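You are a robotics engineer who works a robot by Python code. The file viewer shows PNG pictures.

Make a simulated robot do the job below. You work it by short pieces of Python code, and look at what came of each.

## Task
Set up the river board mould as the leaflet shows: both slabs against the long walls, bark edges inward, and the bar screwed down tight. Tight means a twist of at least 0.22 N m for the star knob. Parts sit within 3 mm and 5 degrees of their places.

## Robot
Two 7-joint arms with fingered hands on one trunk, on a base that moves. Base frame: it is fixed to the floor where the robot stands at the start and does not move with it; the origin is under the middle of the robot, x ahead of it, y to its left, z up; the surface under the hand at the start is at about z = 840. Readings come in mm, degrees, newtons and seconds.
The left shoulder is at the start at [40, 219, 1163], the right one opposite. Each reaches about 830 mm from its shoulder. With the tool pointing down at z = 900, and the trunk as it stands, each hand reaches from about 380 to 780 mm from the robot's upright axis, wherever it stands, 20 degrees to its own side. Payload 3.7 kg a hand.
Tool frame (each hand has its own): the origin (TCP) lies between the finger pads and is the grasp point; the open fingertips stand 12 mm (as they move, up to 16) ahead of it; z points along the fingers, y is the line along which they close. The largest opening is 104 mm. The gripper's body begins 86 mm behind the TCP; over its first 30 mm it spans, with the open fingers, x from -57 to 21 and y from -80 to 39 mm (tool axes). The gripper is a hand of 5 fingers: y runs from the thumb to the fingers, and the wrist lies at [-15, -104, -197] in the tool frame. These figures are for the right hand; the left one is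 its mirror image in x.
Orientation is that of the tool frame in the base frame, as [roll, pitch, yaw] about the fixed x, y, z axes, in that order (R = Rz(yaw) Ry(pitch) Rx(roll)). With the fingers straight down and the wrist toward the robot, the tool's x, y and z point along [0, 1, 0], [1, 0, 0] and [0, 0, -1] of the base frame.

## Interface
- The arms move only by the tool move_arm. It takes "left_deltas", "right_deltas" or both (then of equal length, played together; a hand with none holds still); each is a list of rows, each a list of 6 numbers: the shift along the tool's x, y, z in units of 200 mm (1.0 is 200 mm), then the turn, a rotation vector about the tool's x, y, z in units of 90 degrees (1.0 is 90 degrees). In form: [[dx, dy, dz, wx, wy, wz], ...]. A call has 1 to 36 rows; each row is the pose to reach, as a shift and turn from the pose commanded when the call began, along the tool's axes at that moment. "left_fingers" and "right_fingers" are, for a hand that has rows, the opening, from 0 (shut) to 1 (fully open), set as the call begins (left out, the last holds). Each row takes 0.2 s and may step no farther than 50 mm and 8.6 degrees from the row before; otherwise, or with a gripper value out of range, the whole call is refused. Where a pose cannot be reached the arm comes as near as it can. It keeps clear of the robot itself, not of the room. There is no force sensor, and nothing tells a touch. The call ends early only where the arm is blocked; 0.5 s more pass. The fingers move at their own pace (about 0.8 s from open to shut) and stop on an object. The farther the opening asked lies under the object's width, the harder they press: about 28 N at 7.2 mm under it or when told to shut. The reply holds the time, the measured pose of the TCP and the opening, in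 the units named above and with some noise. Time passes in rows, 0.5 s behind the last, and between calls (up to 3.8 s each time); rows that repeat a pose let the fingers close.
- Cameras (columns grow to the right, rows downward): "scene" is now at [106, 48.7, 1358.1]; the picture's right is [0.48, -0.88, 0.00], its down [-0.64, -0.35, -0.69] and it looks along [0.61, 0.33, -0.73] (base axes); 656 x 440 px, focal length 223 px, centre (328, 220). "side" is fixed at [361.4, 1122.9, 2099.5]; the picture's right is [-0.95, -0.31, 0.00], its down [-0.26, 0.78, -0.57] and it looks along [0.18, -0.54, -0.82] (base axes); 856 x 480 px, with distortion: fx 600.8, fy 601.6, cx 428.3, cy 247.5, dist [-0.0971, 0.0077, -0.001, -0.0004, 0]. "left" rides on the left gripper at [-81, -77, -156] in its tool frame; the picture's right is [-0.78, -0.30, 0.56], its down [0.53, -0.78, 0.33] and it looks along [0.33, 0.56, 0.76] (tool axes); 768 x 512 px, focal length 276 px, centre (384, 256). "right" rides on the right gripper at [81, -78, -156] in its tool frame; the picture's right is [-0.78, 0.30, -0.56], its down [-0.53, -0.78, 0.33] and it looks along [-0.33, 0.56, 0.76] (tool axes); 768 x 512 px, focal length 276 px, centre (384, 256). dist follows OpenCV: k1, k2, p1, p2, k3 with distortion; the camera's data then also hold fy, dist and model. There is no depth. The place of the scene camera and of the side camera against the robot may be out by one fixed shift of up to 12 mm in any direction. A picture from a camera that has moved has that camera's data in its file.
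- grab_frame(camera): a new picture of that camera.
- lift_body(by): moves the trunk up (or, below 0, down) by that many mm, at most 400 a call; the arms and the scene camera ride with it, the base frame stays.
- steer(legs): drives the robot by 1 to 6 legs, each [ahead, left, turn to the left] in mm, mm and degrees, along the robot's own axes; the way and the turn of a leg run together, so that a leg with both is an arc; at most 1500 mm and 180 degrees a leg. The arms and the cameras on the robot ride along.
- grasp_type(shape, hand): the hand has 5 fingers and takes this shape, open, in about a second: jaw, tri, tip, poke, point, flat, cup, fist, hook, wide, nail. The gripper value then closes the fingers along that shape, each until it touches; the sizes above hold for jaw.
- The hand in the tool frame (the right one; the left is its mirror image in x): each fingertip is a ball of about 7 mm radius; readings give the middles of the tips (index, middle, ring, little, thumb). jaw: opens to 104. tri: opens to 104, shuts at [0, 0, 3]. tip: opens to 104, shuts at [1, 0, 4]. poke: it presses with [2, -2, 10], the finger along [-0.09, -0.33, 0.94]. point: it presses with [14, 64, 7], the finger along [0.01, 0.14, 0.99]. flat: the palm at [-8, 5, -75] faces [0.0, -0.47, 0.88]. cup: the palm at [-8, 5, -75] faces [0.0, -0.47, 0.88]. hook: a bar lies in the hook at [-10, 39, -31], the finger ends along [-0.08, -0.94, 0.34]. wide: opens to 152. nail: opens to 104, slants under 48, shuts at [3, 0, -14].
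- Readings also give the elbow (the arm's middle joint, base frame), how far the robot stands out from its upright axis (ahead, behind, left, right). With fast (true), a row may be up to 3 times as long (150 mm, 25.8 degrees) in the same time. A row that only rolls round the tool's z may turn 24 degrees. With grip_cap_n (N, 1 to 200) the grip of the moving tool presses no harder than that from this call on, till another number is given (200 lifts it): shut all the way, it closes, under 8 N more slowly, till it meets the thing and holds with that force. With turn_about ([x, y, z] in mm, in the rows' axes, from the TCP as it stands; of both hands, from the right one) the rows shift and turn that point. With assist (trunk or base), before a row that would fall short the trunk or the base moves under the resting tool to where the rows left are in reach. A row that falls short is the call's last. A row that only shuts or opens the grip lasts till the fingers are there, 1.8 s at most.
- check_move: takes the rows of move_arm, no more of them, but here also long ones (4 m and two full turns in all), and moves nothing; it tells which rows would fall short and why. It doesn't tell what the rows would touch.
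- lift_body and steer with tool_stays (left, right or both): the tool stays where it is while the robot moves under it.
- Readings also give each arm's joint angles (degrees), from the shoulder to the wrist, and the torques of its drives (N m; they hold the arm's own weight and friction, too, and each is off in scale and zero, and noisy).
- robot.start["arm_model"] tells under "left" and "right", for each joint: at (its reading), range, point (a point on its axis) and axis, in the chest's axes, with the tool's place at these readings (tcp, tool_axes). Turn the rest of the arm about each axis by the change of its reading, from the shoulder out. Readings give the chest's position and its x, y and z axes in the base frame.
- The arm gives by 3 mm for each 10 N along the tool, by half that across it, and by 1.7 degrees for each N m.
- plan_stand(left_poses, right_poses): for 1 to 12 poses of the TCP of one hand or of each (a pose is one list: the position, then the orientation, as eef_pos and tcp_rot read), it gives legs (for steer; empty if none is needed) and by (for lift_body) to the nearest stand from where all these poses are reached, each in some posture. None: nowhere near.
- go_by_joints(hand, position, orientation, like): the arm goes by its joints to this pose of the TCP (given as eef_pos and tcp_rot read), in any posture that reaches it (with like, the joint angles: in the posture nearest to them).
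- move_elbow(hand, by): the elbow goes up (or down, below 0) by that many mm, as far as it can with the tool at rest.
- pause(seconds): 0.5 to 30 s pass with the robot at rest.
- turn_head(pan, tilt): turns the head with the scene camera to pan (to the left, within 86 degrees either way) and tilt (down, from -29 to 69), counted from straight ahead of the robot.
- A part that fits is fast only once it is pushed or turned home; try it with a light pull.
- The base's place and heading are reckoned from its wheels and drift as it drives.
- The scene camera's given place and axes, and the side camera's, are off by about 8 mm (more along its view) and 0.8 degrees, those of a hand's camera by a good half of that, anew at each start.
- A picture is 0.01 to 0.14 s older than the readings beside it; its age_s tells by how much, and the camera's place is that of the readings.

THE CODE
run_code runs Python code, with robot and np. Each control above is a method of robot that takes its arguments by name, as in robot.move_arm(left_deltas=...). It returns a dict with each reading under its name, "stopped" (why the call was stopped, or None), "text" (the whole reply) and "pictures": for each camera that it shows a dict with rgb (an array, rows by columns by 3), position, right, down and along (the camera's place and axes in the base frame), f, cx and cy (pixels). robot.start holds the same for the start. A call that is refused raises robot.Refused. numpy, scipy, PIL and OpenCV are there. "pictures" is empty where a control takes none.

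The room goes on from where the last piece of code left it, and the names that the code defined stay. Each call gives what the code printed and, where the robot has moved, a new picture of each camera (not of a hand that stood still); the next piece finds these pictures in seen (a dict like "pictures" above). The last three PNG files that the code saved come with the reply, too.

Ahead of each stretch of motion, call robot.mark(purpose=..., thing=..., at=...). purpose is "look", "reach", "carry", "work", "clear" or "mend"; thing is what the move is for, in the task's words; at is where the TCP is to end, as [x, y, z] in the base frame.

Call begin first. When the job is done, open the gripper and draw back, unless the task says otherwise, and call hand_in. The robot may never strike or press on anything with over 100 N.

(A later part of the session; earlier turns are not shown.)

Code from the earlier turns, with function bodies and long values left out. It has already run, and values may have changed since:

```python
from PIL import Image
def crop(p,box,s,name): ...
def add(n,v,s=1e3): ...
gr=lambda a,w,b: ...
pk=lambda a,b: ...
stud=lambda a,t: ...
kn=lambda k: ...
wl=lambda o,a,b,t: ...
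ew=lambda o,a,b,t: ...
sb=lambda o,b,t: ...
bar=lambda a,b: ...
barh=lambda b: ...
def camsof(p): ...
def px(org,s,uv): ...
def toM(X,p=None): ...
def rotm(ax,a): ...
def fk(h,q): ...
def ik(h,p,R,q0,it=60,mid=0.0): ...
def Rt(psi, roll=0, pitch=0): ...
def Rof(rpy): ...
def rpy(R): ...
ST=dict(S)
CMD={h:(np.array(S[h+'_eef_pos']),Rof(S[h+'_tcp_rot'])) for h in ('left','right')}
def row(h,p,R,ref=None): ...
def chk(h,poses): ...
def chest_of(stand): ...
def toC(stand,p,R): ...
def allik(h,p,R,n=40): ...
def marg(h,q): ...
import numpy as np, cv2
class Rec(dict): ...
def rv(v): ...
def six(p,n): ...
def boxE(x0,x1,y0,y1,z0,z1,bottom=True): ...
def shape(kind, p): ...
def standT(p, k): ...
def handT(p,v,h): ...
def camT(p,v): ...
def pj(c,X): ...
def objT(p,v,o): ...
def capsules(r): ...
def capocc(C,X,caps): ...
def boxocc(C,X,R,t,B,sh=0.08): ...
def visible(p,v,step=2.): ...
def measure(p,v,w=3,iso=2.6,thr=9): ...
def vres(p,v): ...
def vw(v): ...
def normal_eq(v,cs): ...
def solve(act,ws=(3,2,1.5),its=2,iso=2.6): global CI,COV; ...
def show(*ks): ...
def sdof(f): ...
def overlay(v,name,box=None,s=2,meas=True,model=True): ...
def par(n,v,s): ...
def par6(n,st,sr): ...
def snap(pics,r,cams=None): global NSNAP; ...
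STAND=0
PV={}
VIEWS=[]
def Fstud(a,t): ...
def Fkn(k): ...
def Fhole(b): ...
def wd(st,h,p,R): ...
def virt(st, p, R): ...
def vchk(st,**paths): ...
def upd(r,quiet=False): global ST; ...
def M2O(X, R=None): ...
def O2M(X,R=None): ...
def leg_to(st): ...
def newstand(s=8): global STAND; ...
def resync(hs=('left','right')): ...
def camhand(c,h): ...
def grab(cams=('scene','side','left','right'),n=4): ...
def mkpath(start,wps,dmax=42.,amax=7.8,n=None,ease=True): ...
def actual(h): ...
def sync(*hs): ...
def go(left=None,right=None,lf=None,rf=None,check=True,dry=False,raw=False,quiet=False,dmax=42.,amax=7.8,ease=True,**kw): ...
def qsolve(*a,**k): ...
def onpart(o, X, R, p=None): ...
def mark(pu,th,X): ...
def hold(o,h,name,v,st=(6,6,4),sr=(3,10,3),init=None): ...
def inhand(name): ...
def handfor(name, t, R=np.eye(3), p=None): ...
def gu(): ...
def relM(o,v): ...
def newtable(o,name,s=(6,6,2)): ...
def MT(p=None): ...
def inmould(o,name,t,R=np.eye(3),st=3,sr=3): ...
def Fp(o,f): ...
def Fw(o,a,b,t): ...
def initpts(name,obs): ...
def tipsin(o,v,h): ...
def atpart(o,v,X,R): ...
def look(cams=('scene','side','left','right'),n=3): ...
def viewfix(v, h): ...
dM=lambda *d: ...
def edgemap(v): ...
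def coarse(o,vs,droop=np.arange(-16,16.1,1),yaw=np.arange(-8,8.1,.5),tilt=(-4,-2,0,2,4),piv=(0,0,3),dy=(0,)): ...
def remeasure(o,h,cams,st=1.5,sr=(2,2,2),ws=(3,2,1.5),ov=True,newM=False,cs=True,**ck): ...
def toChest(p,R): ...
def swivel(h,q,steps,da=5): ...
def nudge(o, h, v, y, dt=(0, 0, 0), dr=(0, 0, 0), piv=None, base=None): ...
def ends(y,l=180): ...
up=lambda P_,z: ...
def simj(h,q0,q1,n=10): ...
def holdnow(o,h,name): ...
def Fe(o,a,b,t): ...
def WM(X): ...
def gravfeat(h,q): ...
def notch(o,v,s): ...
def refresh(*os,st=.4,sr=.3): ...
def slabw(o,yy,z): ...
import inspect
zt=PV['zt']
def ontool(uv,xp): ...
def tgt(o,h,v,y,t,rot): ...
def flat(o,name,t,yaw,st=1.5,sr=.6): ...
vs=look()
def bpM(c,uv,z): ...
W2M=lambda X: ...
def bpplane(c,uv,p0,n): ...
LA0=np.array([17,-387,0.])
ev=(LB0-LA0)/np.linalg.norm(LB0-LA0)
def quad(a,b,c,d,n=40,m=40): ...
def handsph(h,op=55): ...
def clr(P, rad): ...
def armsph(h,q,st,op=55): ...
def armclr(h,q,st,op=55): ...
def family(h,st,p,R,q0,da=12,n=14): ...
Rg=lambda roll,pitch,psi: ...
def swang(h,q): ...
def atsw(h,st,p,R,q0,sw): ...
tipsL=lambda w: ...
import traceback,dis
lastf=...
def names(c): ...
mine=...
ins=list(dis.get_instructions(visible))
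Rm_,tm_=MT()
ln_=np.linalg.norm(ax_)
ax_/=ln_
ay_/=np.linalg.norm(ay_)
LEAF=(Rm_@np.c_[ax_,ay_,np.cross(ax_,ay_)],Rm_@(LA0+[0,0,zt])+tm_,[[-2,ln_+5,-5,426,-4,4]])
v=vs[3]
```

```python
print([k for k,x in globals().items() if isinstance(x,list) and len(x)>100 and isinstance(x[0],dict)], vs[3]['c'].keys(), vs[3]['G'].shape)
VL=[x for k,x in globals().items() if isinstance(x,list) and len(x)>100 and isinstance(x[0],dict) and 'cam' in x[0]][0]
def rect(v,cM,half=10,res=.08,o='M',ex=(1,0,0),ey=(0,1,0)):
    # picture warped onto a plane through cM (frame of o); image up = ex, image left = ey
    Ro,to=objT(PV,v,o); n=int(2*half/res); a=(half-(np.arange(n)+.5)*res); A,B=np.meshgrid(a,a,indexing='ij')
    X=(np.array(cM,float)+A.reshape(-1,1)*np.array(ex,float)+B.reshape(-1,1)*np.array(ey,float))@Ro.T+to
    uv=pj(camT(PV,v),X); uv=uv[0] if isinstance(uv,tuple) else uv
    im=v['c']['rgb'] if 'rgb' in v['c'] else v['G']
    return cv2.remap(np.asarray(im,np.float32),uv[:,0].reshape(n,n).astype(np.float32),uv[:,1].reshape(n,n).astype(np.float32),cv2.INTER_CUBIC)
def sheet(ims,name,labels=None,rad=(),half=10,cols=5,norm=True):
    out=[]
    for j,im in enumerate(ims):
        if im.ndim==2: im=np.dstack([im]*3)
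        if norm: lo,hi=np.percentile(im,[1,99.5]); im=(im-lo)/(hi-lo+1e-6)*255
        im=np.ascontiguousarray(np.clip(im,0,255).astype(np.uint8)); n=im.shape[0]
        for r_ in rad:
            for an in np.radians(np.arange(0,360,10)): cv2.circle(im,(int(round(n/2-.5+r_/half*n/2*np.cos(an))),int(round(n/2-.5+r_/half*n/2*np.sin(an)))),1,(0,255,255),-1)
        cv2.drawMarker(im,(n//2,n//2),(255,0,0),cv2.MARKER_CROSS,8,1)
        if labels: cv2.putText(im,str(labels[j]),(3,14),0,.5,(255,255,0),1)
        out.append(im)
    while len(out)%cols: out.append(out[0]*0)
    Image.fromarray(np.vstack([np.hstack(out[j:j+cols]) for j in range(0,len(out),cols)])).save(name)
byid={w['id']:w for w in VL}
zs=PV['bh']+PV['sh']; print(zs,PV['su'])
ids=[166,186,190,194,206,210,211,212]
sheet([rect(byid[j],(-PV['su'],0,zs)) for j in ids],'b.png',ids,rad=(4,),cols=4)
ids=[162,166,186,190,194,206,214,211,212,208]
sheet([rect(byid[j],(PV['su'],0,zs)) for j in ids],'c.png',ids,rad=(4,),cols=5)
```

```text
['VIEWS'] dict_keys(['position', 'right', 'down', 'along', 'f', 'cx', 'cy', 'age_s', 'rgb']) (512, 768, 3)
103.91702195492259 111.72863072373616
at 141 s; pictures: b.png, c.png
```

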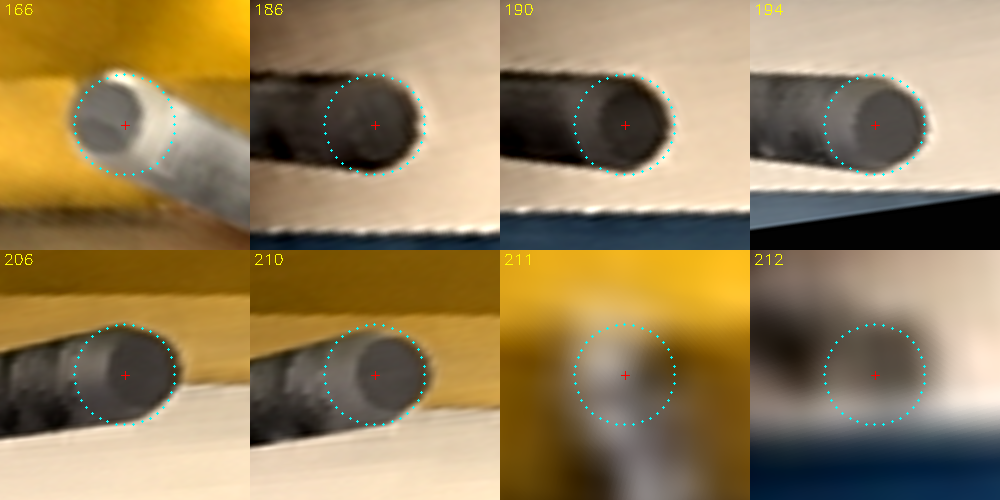

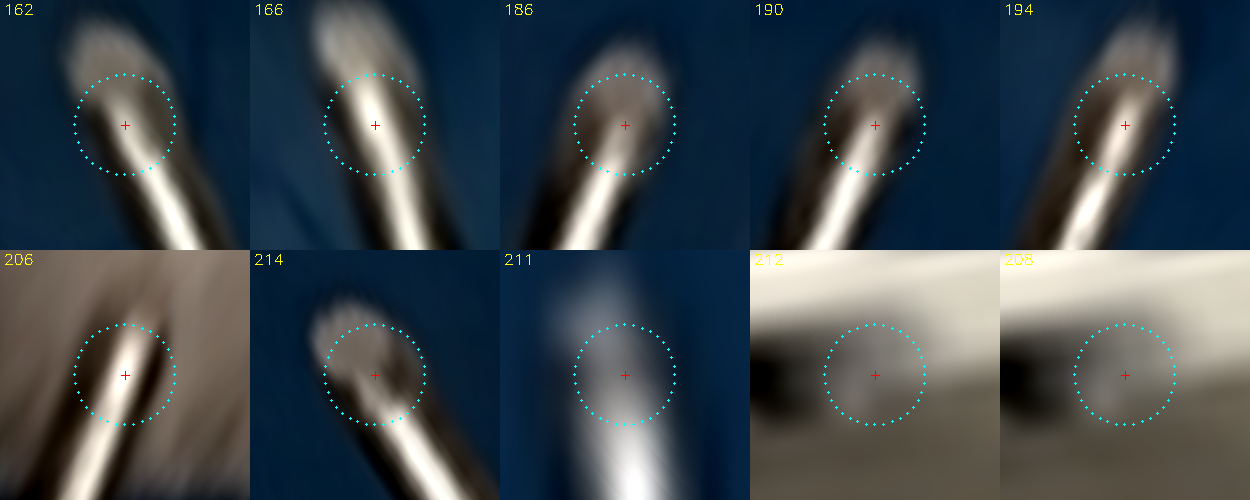

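```python
def trirect(picks,cM,half=10,n=250,o='M'):
    A_=np.zeros((3,3)); b_=np.zeros(3); RY=[]
    for j,(x_,y_) in picks.items():
        w=byid[j]; Ro,to=objT(PV,w,o); c0=Ro.T@(camT(PV,w)['position']-to); X_=np.array(cM,float)+[(n/2-y_)*2*half/n,(n/2-x_)*2*half/n,0]
        d=X_-c0; l_=np.linalg.norm(d); d/=l_; M_=(np.eye(3)-np.outer(d,d)); A_+=M_/l_**2; b_+=M_@c0/l_**2; RY.append((M_,c0))
    X_=np.linalg.solve(A_,b_); return X_.round(2),[round(float(np.linalg.norm(M_@(X_-c0))),2) for M_,c0 in RY]
np.set_printoptions(precision=2)
print(trirect({166:(106,117),186:(134,124),190:(134,123),194:(139,124),206:(142,124),210:(142,122)},(-PV['su'],0,zs)))
print(trirect({162:(105,62),166:(102,42),186:(135,78),190:(138,72),194:(144,58),214:(102,92)},(PV['su'],0,zs)))
# knob K1 outline
print(W2M(np.array([PV['K1x'],PV['K1y'],zt])),W2M(np.array([PV['K2x'],PV['K2y'],zt])))
K1=W2M(np.array([PV['K1x'],PV['K1y'],zt+PV['kh']])); K2=W2M(np.array([PV['K2x'],PV['K2y'],zt+PV['kh']]))
ids=[214,211,212,175]
sheet([rect(byid[j],K1,30,.2) for j in ids]+[rect(byid[j],K2,30,.2) for j in [214,211,212,166]],'b.png',ids+[214,211,212,166],rad=(4,21),half=30,cols=4)
```

```text
(array([-111.71,    0.3 ,  105.4 ]), [0.16, 0.23, 0.22, 0.17, 0.24, 0.15])
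(array([112.84,   0.22, 105.83]), [0.33, 0.32, 0.02, 0.05, 0.14, 0.61])
[-174.84 -140.62    0.18] [ 350.74 -212.37    0.18]
at 141 s; pictures: b.png
```

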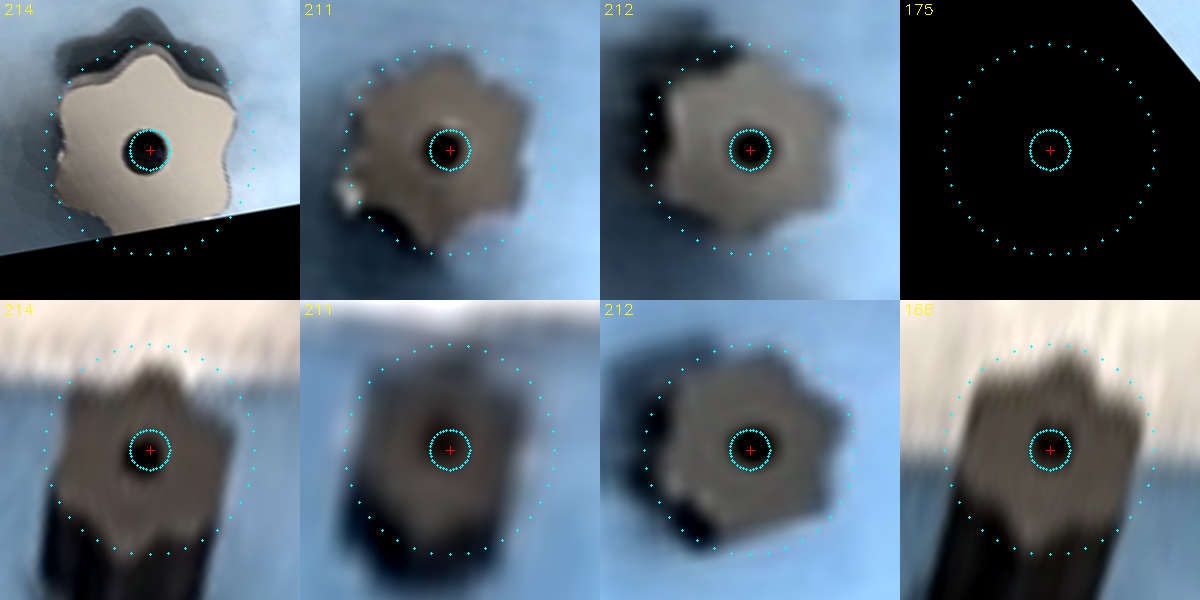

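```python
leg=leg_to((-380,-180,-40)); print(leg)
mark('reach','bar',M2O((155,-144,zt+150)))
r=upd(robot.steer(legs=[leg])); newstand(); sync()
print(r['robot x, y, heading'],r['stopped'])
vs=look(); solve(vs,ws=(10,6,4,3,2,1.5)); v=vs[2]
print(O2M(actual('left')[0]),O2M(actual('right')[0]),O2M(np.array(ST['chest position'])),[round(PV['s%d%s'%(STAND,k)],2) for k in 'xya']); relM('BAR',v)
overlay(v,'b.png',(168,0,768,512),2,meas=False)
```

```text
[75.45179326730819, -117.52745700696128, -31.217850021481254]
t 143.0 stopped None
[87.7, 333.1, -29.7] None
  view 215 scene 599 med|r| 0.12 {'A': '56:0.11', 'B': '121:0.09', 'E1': '16:0.17', 'E2': '70:0.11', 'M': '121:0.26', 'O': '161:0.09', 'W': '54:0.10'}
  view 216 side 395 med|r| 0.07 {'A': '8:0.08', 'B': '82:0.07', 'BAR': '49:0.03', 'E1': '16:0.13', 'E2': '27:0.06', 'M': '183:0.09', 'O': '25:0.08', 'W': '5:0.07'}
  view 217 left 857 med|r| 0.10 {'B': '197:0.06', 'BAR': '105:0.06', 'E2': '143:0.15', 'M': '212:0.11', 'O': '173:0.26', 'W': '27:1.22'}
  view 218 right 0 med|r| 0.00 {}
[ 154.79 -131.28  990.77] [-158.57 -522.95  983.37] [-375.43 -179.74 1229.2 ] [np.float64(-0.41), np.float64(-1.57), np.float64(-0.24)]
BAR in mould: [300.37, -586.08, 0.0, 0.0, 0.0, -0.22] sd [0.28, 0.28, 0.0, 0.0, 0.0, 0.04]
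at 143 s; pictures: scene, right, left, side, b.png
```

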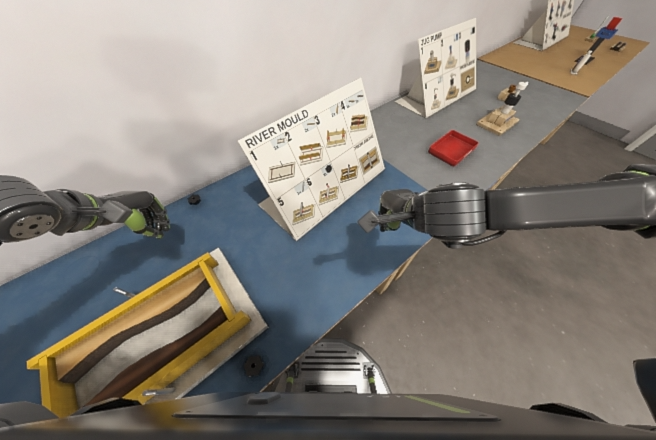

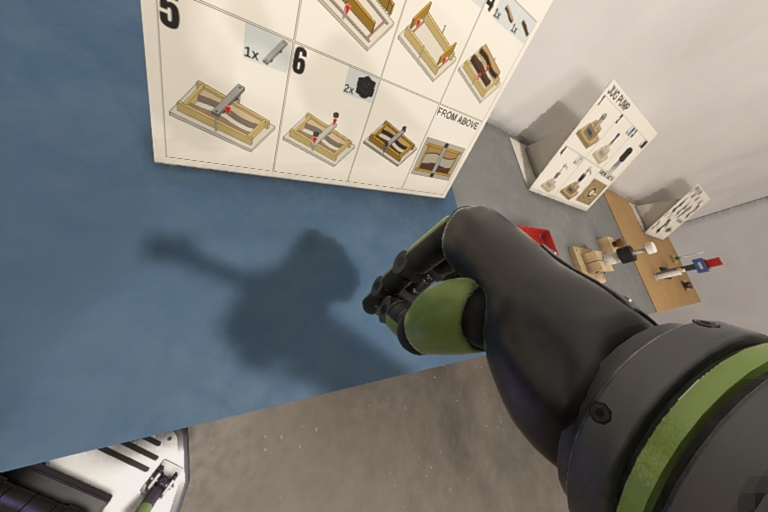

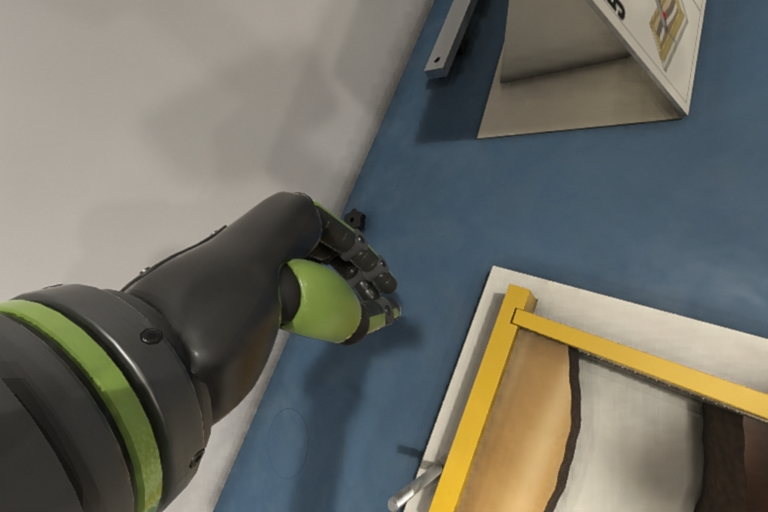

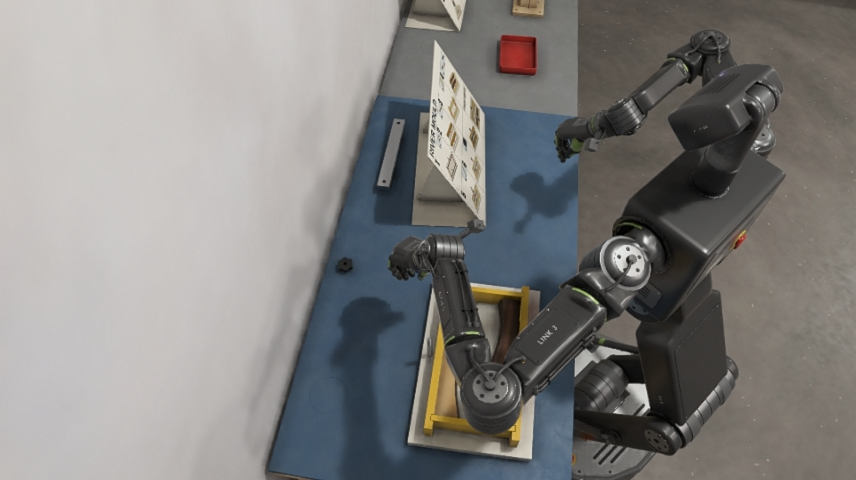

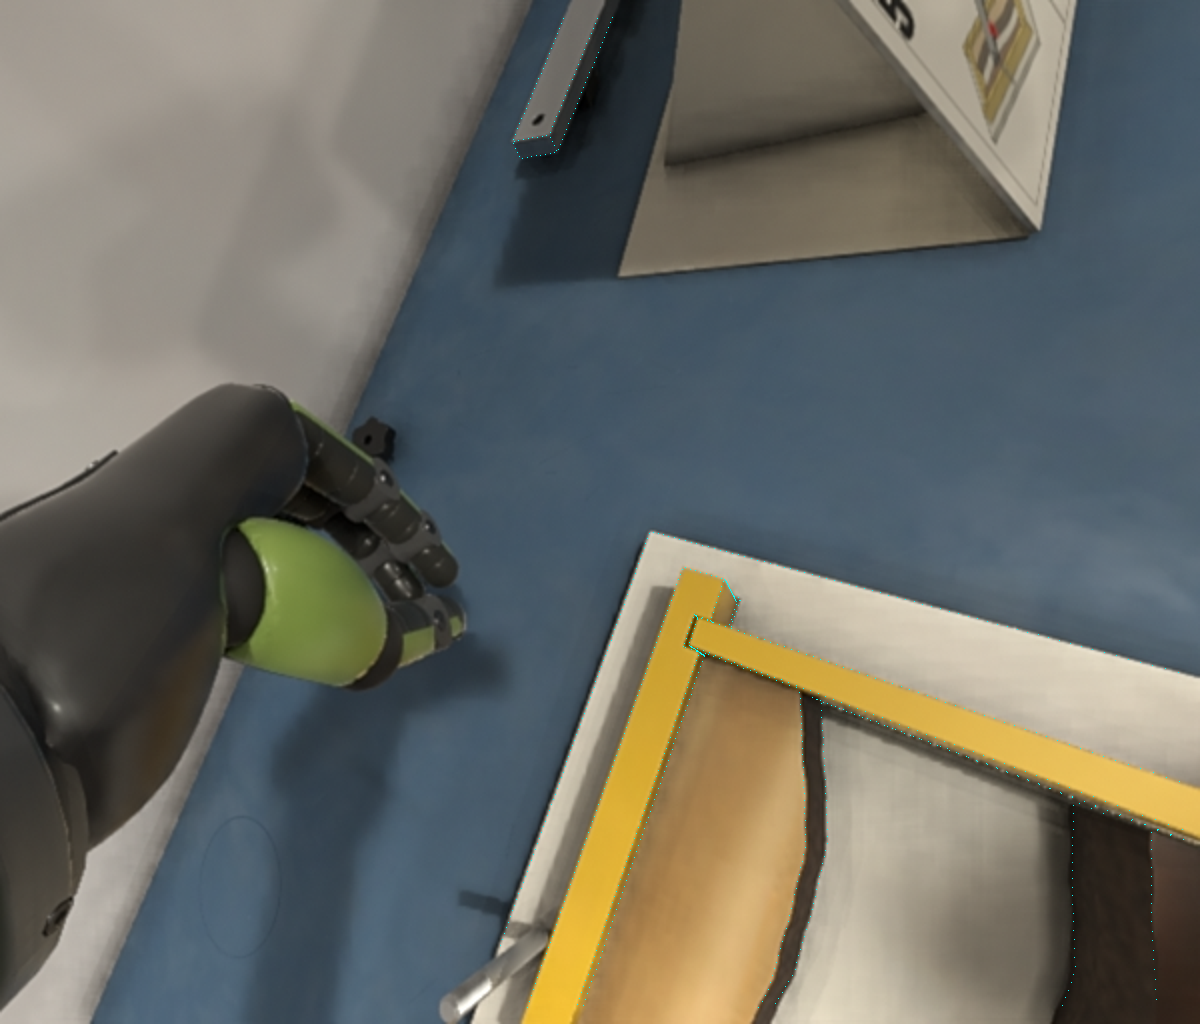

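```python
def curst():
    c_=O2M(np.array(ST['chest position'])); a_=O2M(np.array(ST['chest position']),np.array(ST['chest axes']).T)[1]; return (c_[0],c_[1],np.degrees(np.arctan2(a_[1,0],a_[0,0])),c_[2])
def pathclr(h,PP,sws=(0,22),op=55,every=1):
    st_=curst(); qs=[np.array(ST[h+'_joint angles'])]*len(sws)
    for X_,Q_ in PP[::every]:
        p_,R_=O2M(X_,Q_); s_=''
        for j,sw in enumerate(sws):
            q_=atsw(h,st_,p_,R_,qs[j],sw)
            if q_ is None: s_+=' none'; continue
            qs[j]=q_; c_=armclr(h,q_,st_,op); s_+='  leaf %.0f %s wall %.0f'%c_[:3]
        print((p_-[0,0,zt]).round(0),s_,qs[0].round(0))
Rpin=Rg(31,4,-8)
LP=[M2O((225,-190,zt+128),Rg(10,2,-28)),M2O((282,-300,zt+95),Rg(25,4,-13)),M2O((299,-405,zt+62),Rpin)]
PPd=go(left=LP+[M2O((300.6,-450,zt+40),Rpin),M2O((300.6,-478,zt+30),Rpin)],dry=True); pathclr('left',PPd['left'])
```

```text
12 rows: every row is in reach
[ 173. -143.  144.]   leaf 195 palm wall 158 none [ 138.   96. -145.  124.   64.  -57.   39.]
[ 203. -167.  136.]   leaf 176 cam wall 127 none [ 18.  84. -26. 117.  63. -56.  45.]
[ 229. -195.  126.]   leaf 143 cam wall 102 none [ 48.  80. -56. 110.  62. -53.  52.]
[ 249. -225.  117.]   leaf 114 cam wall 82  leaf 114 cam wall 82 [ 58.  75. -68. 103.  61. -51.  59.]
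[ 266. -258.  108.]   leaf 90 cam wall 67  leaf 90 cam wall 67 [ 64.  70. -74.  97.  61. -48.  66.]
[ 280. -293.   97.]   leaf 68 cam wall 56  leaf 68 cam wall 56 [ 66.  64. -78.  91.  59. -45.  73.]
[ 289. -330.   86.]   leaf 48 cam wall 49  leaf 48 cam wall 49 [ 67.  58. -81.  85.  56. -42.  79.]
[ 295. -367.   75.]   leaf 35 cam wall 45  leaf 35 cam wall 45 [ 68.  52. -83.  79.  54. -40.  85.]
[ 299. -404.   62.]   leaf 36 cam wall 42  leaf 36 cam wall 42 [ 69.  45. -85.  72.  52. -38.  87.]
[ 300. -439.   45.]   leaf 40 cam wall 41  leaf 40 cam wall 40 [ 69.  37. -87.  63.  53. -36.  87.]
[ 301. -467.   34.]   leaf 33 wrist wall 40  leaf 33 wrist wall 40 [ 69.  31. -88.  56.  55. -34.  85.]
[ 301. -478.   30.]   leaf 31 wrist wall 40  leaf 30 fore wall 40 [ 70.  29. -88.  52.  56. -33.  84.]
at 143 s; pictures: scene, side
```

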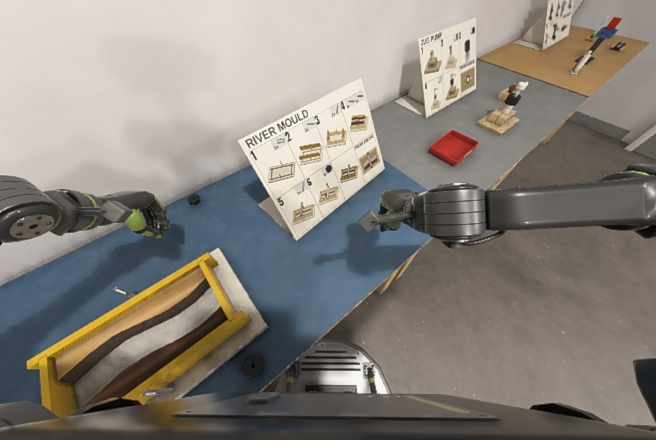

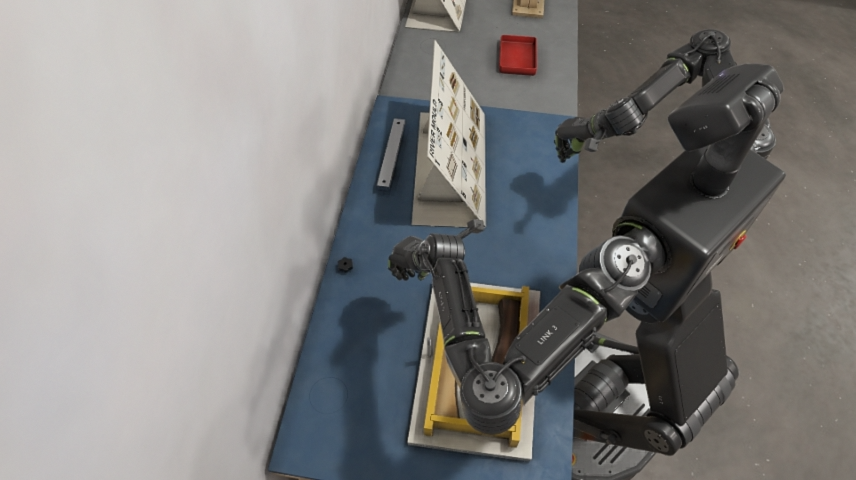

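```python
mark('reach','bar',LP[-1][0])
r=go(left=LP,lf=0.52)
vs=look(); solve(vs); v=vs[2]; relM('BAR',v); tipsin('BAR',v,'left'); q_=np.array(r['left_joint angles']); print(swang('left',q_),armclr('left',q_,curst()))
overlay(v,'b.png',(168,0,768,512),2,meas=False)
```

```text
t 145.4 stopped None
left 10 rows; at M [ 301.94 -403.92  905.99] off cmd (M axes) [2.94, 1.08, 2.06] [-0.06, -0.34, -0.07] open 53.5 q [84.4, 43.4, -111.9, 72.7, 55.9, -28.5, 100.8] tau [15.06, 0.85, 4.64, -0.43, -0.65, 0.44, 0.0]
  view 219 scene 499 med|r| 0.12 {'A': '56:0.10', 'B': '89:0.11', 'E2': '70:0.10', 'M': '95:0.30', 'O': '139:0.09', 'W': '50:0.12'}
  view 220 side 780 med|r| 0.09 {'A': '80:0.12', 'B': '148:0.10', 'BAR': '40:0.03', 'E1': '64:0.08', 'M': '237:0.08', 'O': '124:0.08', 'W': '87:0.29'}
  view 221 left 419 med|r| 0.10 {'BAR': '419:0.10'}
  view 222 right 0 med|r| 0.00 {}
BAR in mould: [300.38, -586.13, 0.0, 0.0, 0.0, -0.22] sd [0.27, 0.28, 0.0, 0.0, 0.0, 0.04]
  TCP [ -0.68 181.42  63.19]  index [ 32.18 170.2   60.26]  middle [ 34.11 184.28  52.24]  ring [ 36.15 200.84  46.83]  little [ 40.57 217.44  49.92]  thumb [-34.77 183.91  64.04]
  tool turn in part frame [ -5.68 -30.74   4.31]
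19.479359063343875 (np.float64(34.04912855514564), 'cam', np.float64(40.96333626238112), np.float64(188.4537747810831))
at 145 s; pictures: scene, left, side, b.png
```

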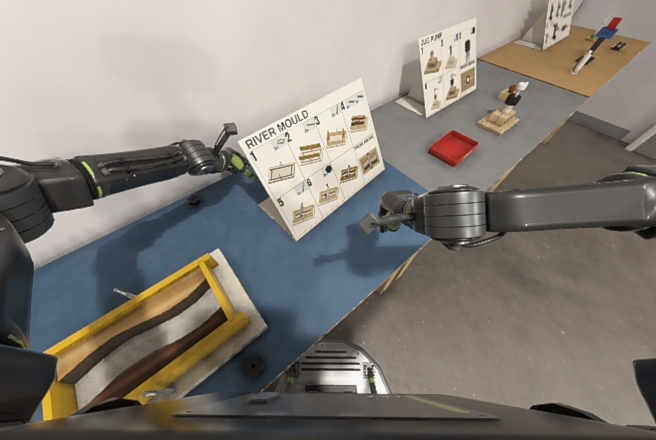

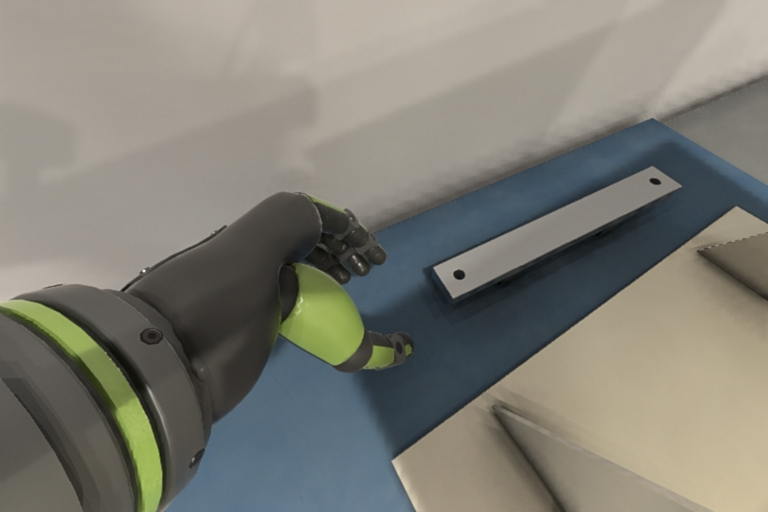

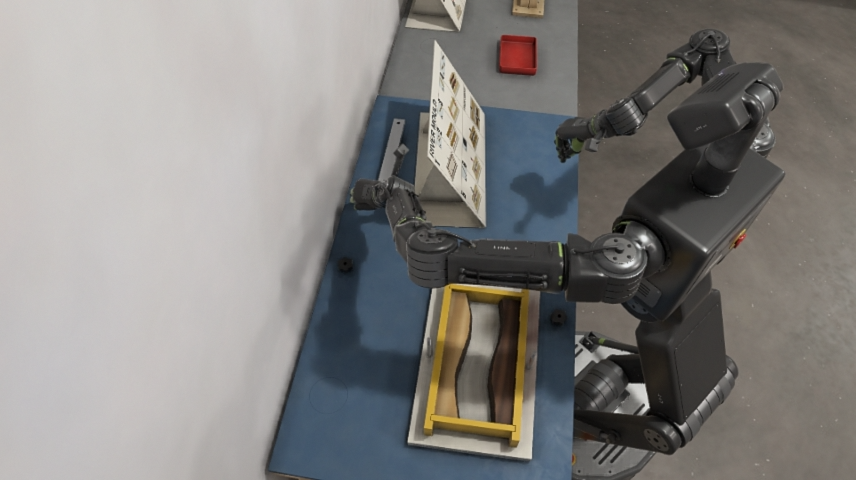

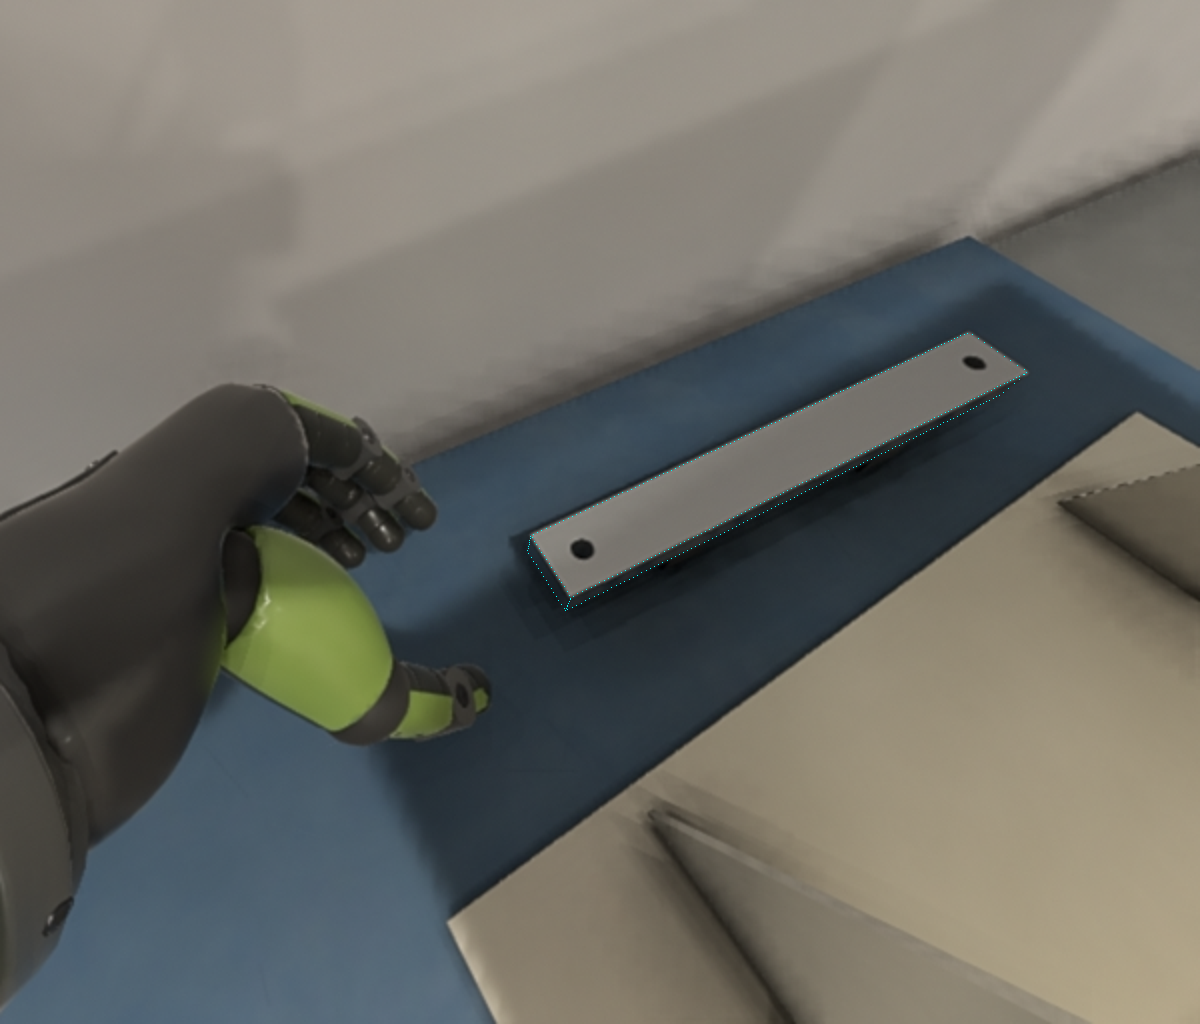

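```python
byid={w['id']:w for w in VIEWS}
sheet([rect(byid[221],(0,s_*112,PV['barh']),o='BAR') for s_ in (1,-1)],'c.png',['left','right'],rad=(4.5,),cols=2)
X,Q=CMD['left']; Pn=(X+dM(0.9,-73.4,-33.0),Q)
mark('reach','bar',Pn[0])
r=go(left=[(X+dM(0.6,-42,-21),Q),Pn],dmax=26)
vs=look(); solve(vs); v=vs[2]; relM('BAR',v); tipsin('BAR',v,'left'); q_=np.array(r['left_joint angles']); print(swang('left',q_),armclr('left',q_,curst()))
```

```text
t 147.4 stopped None
left 5 rows; at M [ 299.49 -476.58  872.53] off cmd (M axes) [0.34, 2.36, 1.6] [0.09, -0.33, 0.02] open 53.5 q [78.7, 28.4, -109.8, 54.0, 61.7, -26.3, 95.9] tau [17.6, 0.91, 3.64, -0.65, -0.52, 0.53, -0.02]
  view 223 scene 421 med|r| 0.11 {'A': '53:0.09', 'B': '60:0.08', 'E2': '71:0.08', 'M': '94:0.32', 'O': '100:0.10', 'W': '43:0.13'}
  view 224 side 919 med|r| 0.09 {'A': '86:0.11', 'B': '158:0.10', 'BAR': '35:0.04', 'E1': '64:0.08', 'E2': '65:0.06', 'M': '290:0.09', 'O': '133:0.09', 'W': '88:0.29'}
  view 225 left 472 med|r| 0.09 {'BAR': '472:0.09'}
  view 226 right 0 med|r| 0.00 {}
BAR in mould: [300.36, -586.14, 0.0, 0.0, 0.0, -0.22] sd [0.26, 0.27, 0.0, 0.0, 0.0, 0.04]
  TCP [ -1.44 109.48  30.5 ]  index [31.42 98.3  27.58]  middle [ 33.34 112.37  19.55]  ring [ 35.36 128.93  14.13]  little [ 39.76 145.54  17.21]  thumb [-35.54 111.93  31.35]
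  tool turn in part frame [ -5.61 -30.78   4.31]
18.87498214246923 (np.float64(27.264033896355002), 'fore', np.float64(41.85396204869659), np.float64(155.52307385562983))
at 147 s; pictures: scene, left, side, c.png
```

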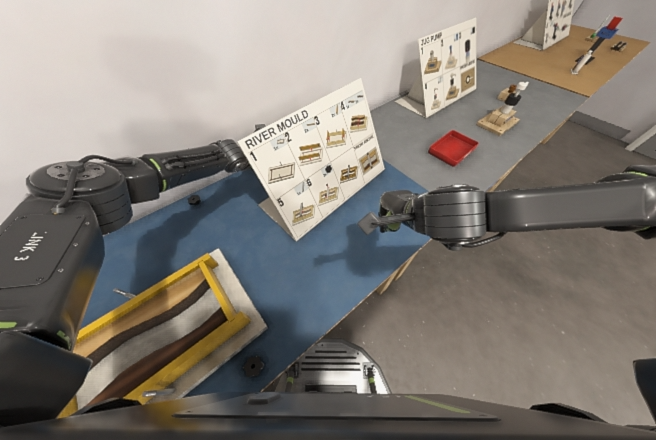

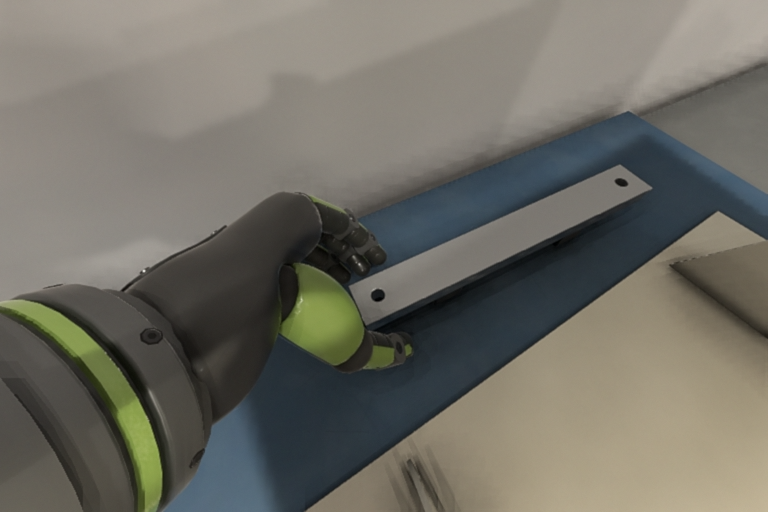

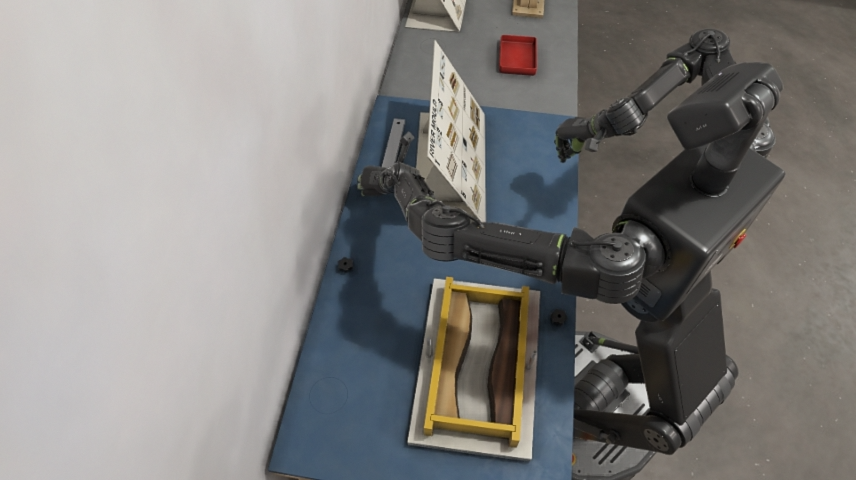

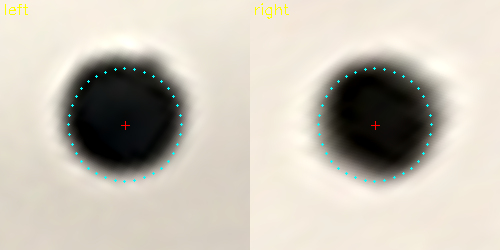

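```python
X,Q=CMD['left']; Pn=(X+dM(1.6,-1.5,-2.0),Q)
mark('reach','bar',Pn[0])
r=go(left=[Pn]*3,lf=25/104,raw=True); print(r['left_fingertips'])
holdnow('BAR','left','gBAR0')
v,y=remeasure('BAR','left',('side','left'),sr=(3,3,3))
```

```text
t 148.5 stopped None
left 3 rows; at M [ 303.47 -478.78  868.69] off cmd (M axes) [2.75, 1.73, -0.24] [0.02, -0.45, 0.08] open 27.9 q [78.3, 27.6, -109.7, 52.3, 62.9, -25.8, 94.6] tau [17.61, 0.35, 3.51, -0.94, -0.51, 0.68, 0.04]
[[-6.2, 21.7, 4.1], [11.1, 22.4, 3.4], [28.3, 18.1, 0.1], [41.1, 20.3, -12.9], [-0.2, -19.1, 1.7]]
  coarse: droop 1.0 yaw 1.5 tilt -4 dy 0
  view 227 side 925 med|r| 0.09 {'A': '86:0.11', 'B': '159:0.09', 'BAR': '36:0.12', 'E1': '64:0.07', 'E2': '65:0.06', 'M': '292:0.08', 'O': '131:0.09', 'W': '92:0.27'}
  view 228 left 449 med|r| 0.05 {'BAR': '449:0.05'}
BAR in mould: [301.73, -586.23, -0.57, 0.05, -0.07, -1.24] sd [0.56, 1.29, 0.89, 0.49, 0.51, 0.22]
  TCP [ -1.43 107.35  27.32]  index [19.17 97.4  25.63]  middle [ 21.16 112.46  17.3 ]  ring [ 18.47 129.35  11.56]  little [ 23.04 146.59  15.97]  thumb [-20.56 108.59  27.17]
  tool turn in part frame [ -4.67 -30.9    4.22]
at 148 s; pictures: scene, left, side, b.png
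```

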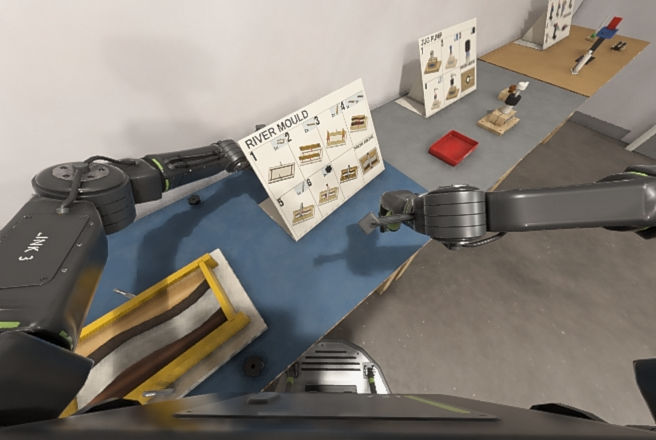

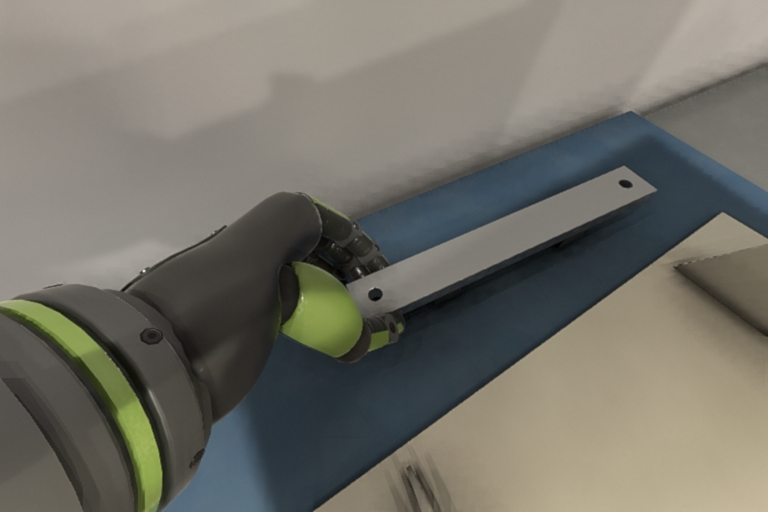

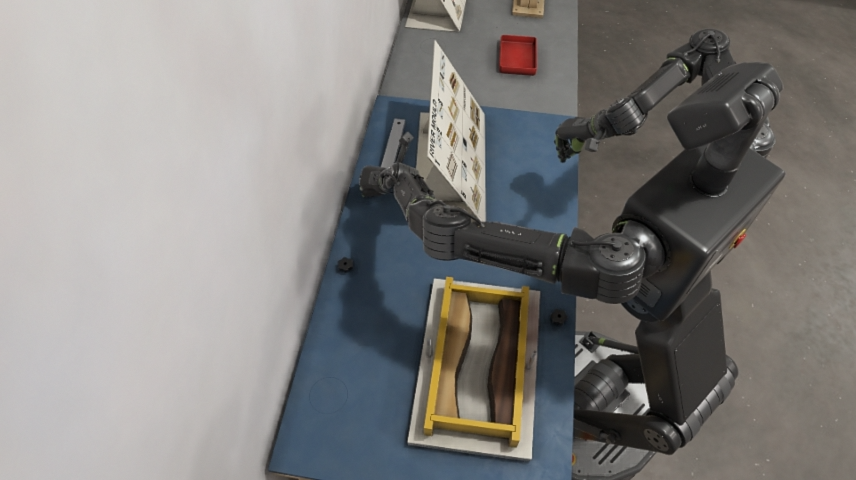

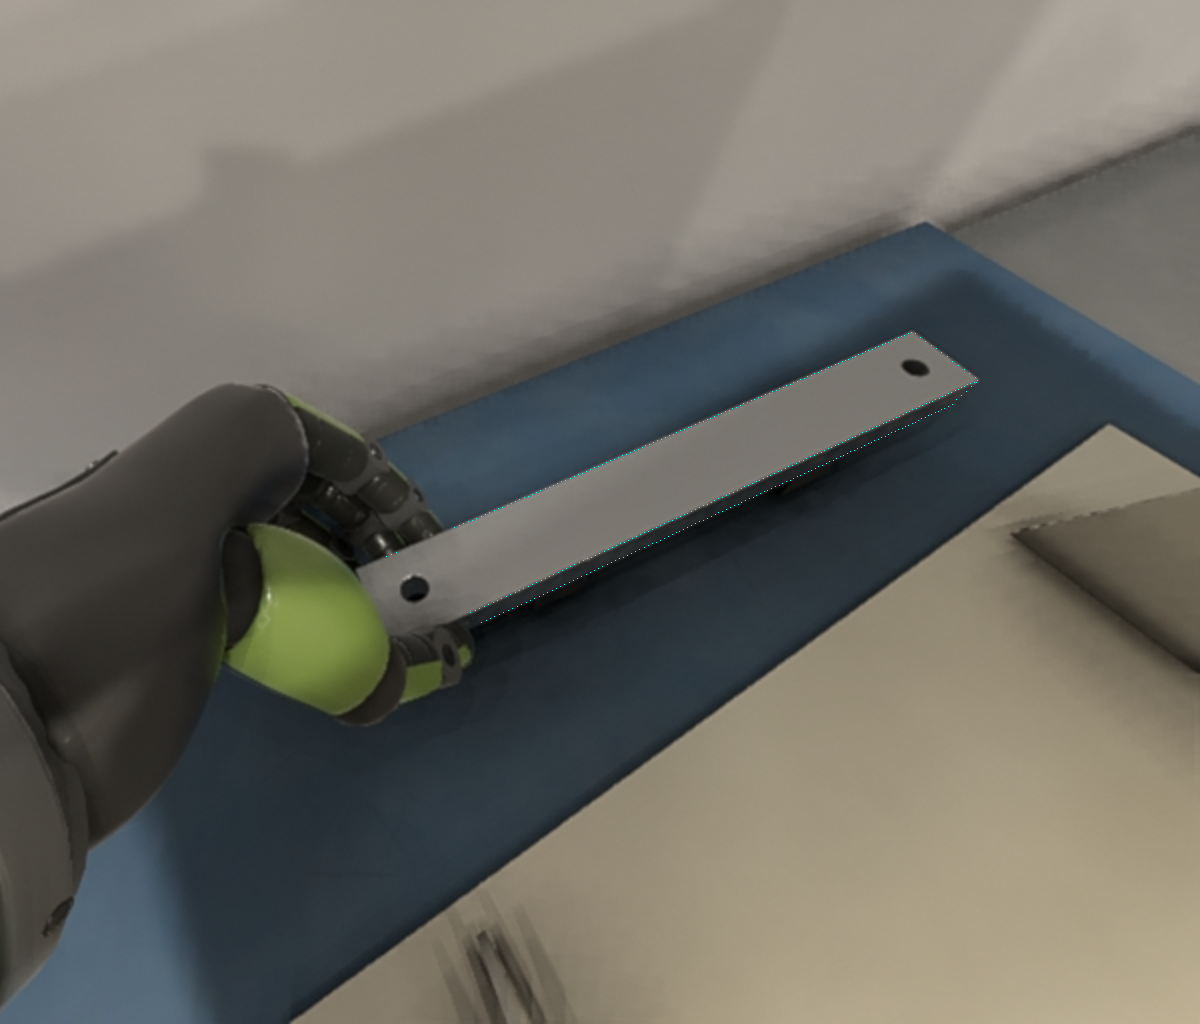

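```python
X,Q=CMD['left']; X0m=O2M(X); print(X0m)
LP=[(M2O((u_,v_,X0m[2]+dz_)),Q) for u_,v_,dz_ in [(300.5,-460,2),(297,-375,3),(283,-300,3),(267,-230,3),(257,-165,1.5)]]
PPd=go(left=LP,dry=True,dmax=28); pathclr('left',PPd['left'],op=28)
mark('carry','bar',LP[-1][0])
r=go(left=LP,dmax=28); print(r['left_fingertips'])
v,y=remeasure('BAR','left',('scene','side','left'),sr=(3,3,3),st=3)
```

```text
[ 300.47 -480.58  868.93]
13 rows: every row is in reach
[ 301. -466.   29.]   leaf 36 wrist wall 47  leaf 36 wrist wall 47 [ 69.  32. -88.  56.  54. -33.  85.]
[ 300. -438.   29.]   leaf 48 cam wall 47  leaf 48 cam wall 47 [ 67.  37. -85.  62.  52. -34.  86.]
[ 299. -410.   30.]   leaf 49 cam wall 48  leaf 49 cam wall 48 [ 65.  42. -83.  68.  50. -35.  86.]
[ 298. -383.   30.]   leaf 50 cam wall 50  leaf 50 cam wall 50 [ 62.  47. -81.  72.  49. -35.  86.]
[ 294. -356.   30.]   leaf 55 cam wall 53  leaf 55 cam wall 53 [ 60.  51. -79.  77.  49. -35.  86.]
[ 289. -328.   30.]   leaf 67 cam wall 58  leaf 67 cam wall 58 [ 58.  56. -78.  82.  48. -34.  86.]
[ 283. -302.   30.]   leaf 82 thumb wall 64  leaf 82 thumb wall 64 [ 52.  60. -72.  86.  47. -34.  85.]
[ 277. -275.   30.]   leaf 100 thumb wall 70  leaf 100 thumb wall 70 [ 46.  64. -66.  89.  48. -34.  83.]
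[ 271. -248.   30.]   leaf 122 thumb wall 77  leaf 122 thumb wall 77 [ 37.  67. -58.  92.  48. -34.  80.]
[ 265. -221.   30.]   leaf 146 thumb wall 82  leaf 146 thumb wall 82 [ 26.  70. -46.  95.  50. -33.  76.]
[ 261. -194.   29.]   leaf 170 finger wall 87  leaf 170 finger wall 87 [ 13.  71. -33.  96.  53. -33.  71.]
[ 258. -173.   29.]   leaf 187 finger wall 90  leaf 187 finger wall 90 [  3.  71. -23.  97.  56. -32.  67.]
[ 257. -165.   28.]   leaf 195 finger wall 91  leaf 195 finger wall 91 [ -0.  72. -20.  97.  57. -31.  65.]
t 151.6 stopped None
left 13 rows; at M [ 258.37 -163.12  869.71] off cmd (M axes) [1.37, 1.88, -0.72] [-0.02, -0.28, 0.06] open 27.4 q [80.3, 81.4, -115.9, 98.4, 41.0, -16.3, 99.2] tau [8.68, 2.03, 4.43, 0.23, -0.35, 0.55, -0.03]
[[-5.3, 21.5, 4.0], [11.4, 21.7, 3.8], [28.4, 16.0, -0.1], [42.5, 17.0, -12.6], [0.4, -22.1, 2.4]]
  coarse: droop 1.0 yaw 2.5 tilt -4 dy 0
  view 229 scene 679 med|r| 0.11 {'A': '51:0.09', 'B': '123:0.11', 'BAR': '99:0.08', 'E1': '16:0.11', 'E2': '71:0.10', 'M': '112:0.26', 'O': '154:0.08', 'W': '53:0.11'}
  view 230 side 460 med|r| 0.09 {'A': '37:0.09', 'B': '49:0.08', 'BAR': '45:0.06', 'E1': '59:0.08', 'E2': '43:0.07', 'M': '187:0.10', 'O': '13:0.09', 'W': '27:0.54'}
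  view 231 left 461 med|r| 0.05 {'BAR': '416:0.05', 'M': '45:0.30'}
BAR in mould: [255.45, -270.59, 0.7, 0.29, -0.74, -0.76] sd [0.43, 0.9, 0.6, 0.34, 0.5, 0.18]
  TCP [  0.64 107.03  27.24]  index [21.02 97.76 24.95]  middle [ 22.39 112.06  16.43]  ring [ 18.44 129.25  11.36]  little [ 22.04 147.48  14.6 ]  thumb [-21.5  108.95  26.68]
  tool turn in part frame [ -4.63 -31.28   5.13]
at 152 s; pictures: scene, left, side, b.png
```

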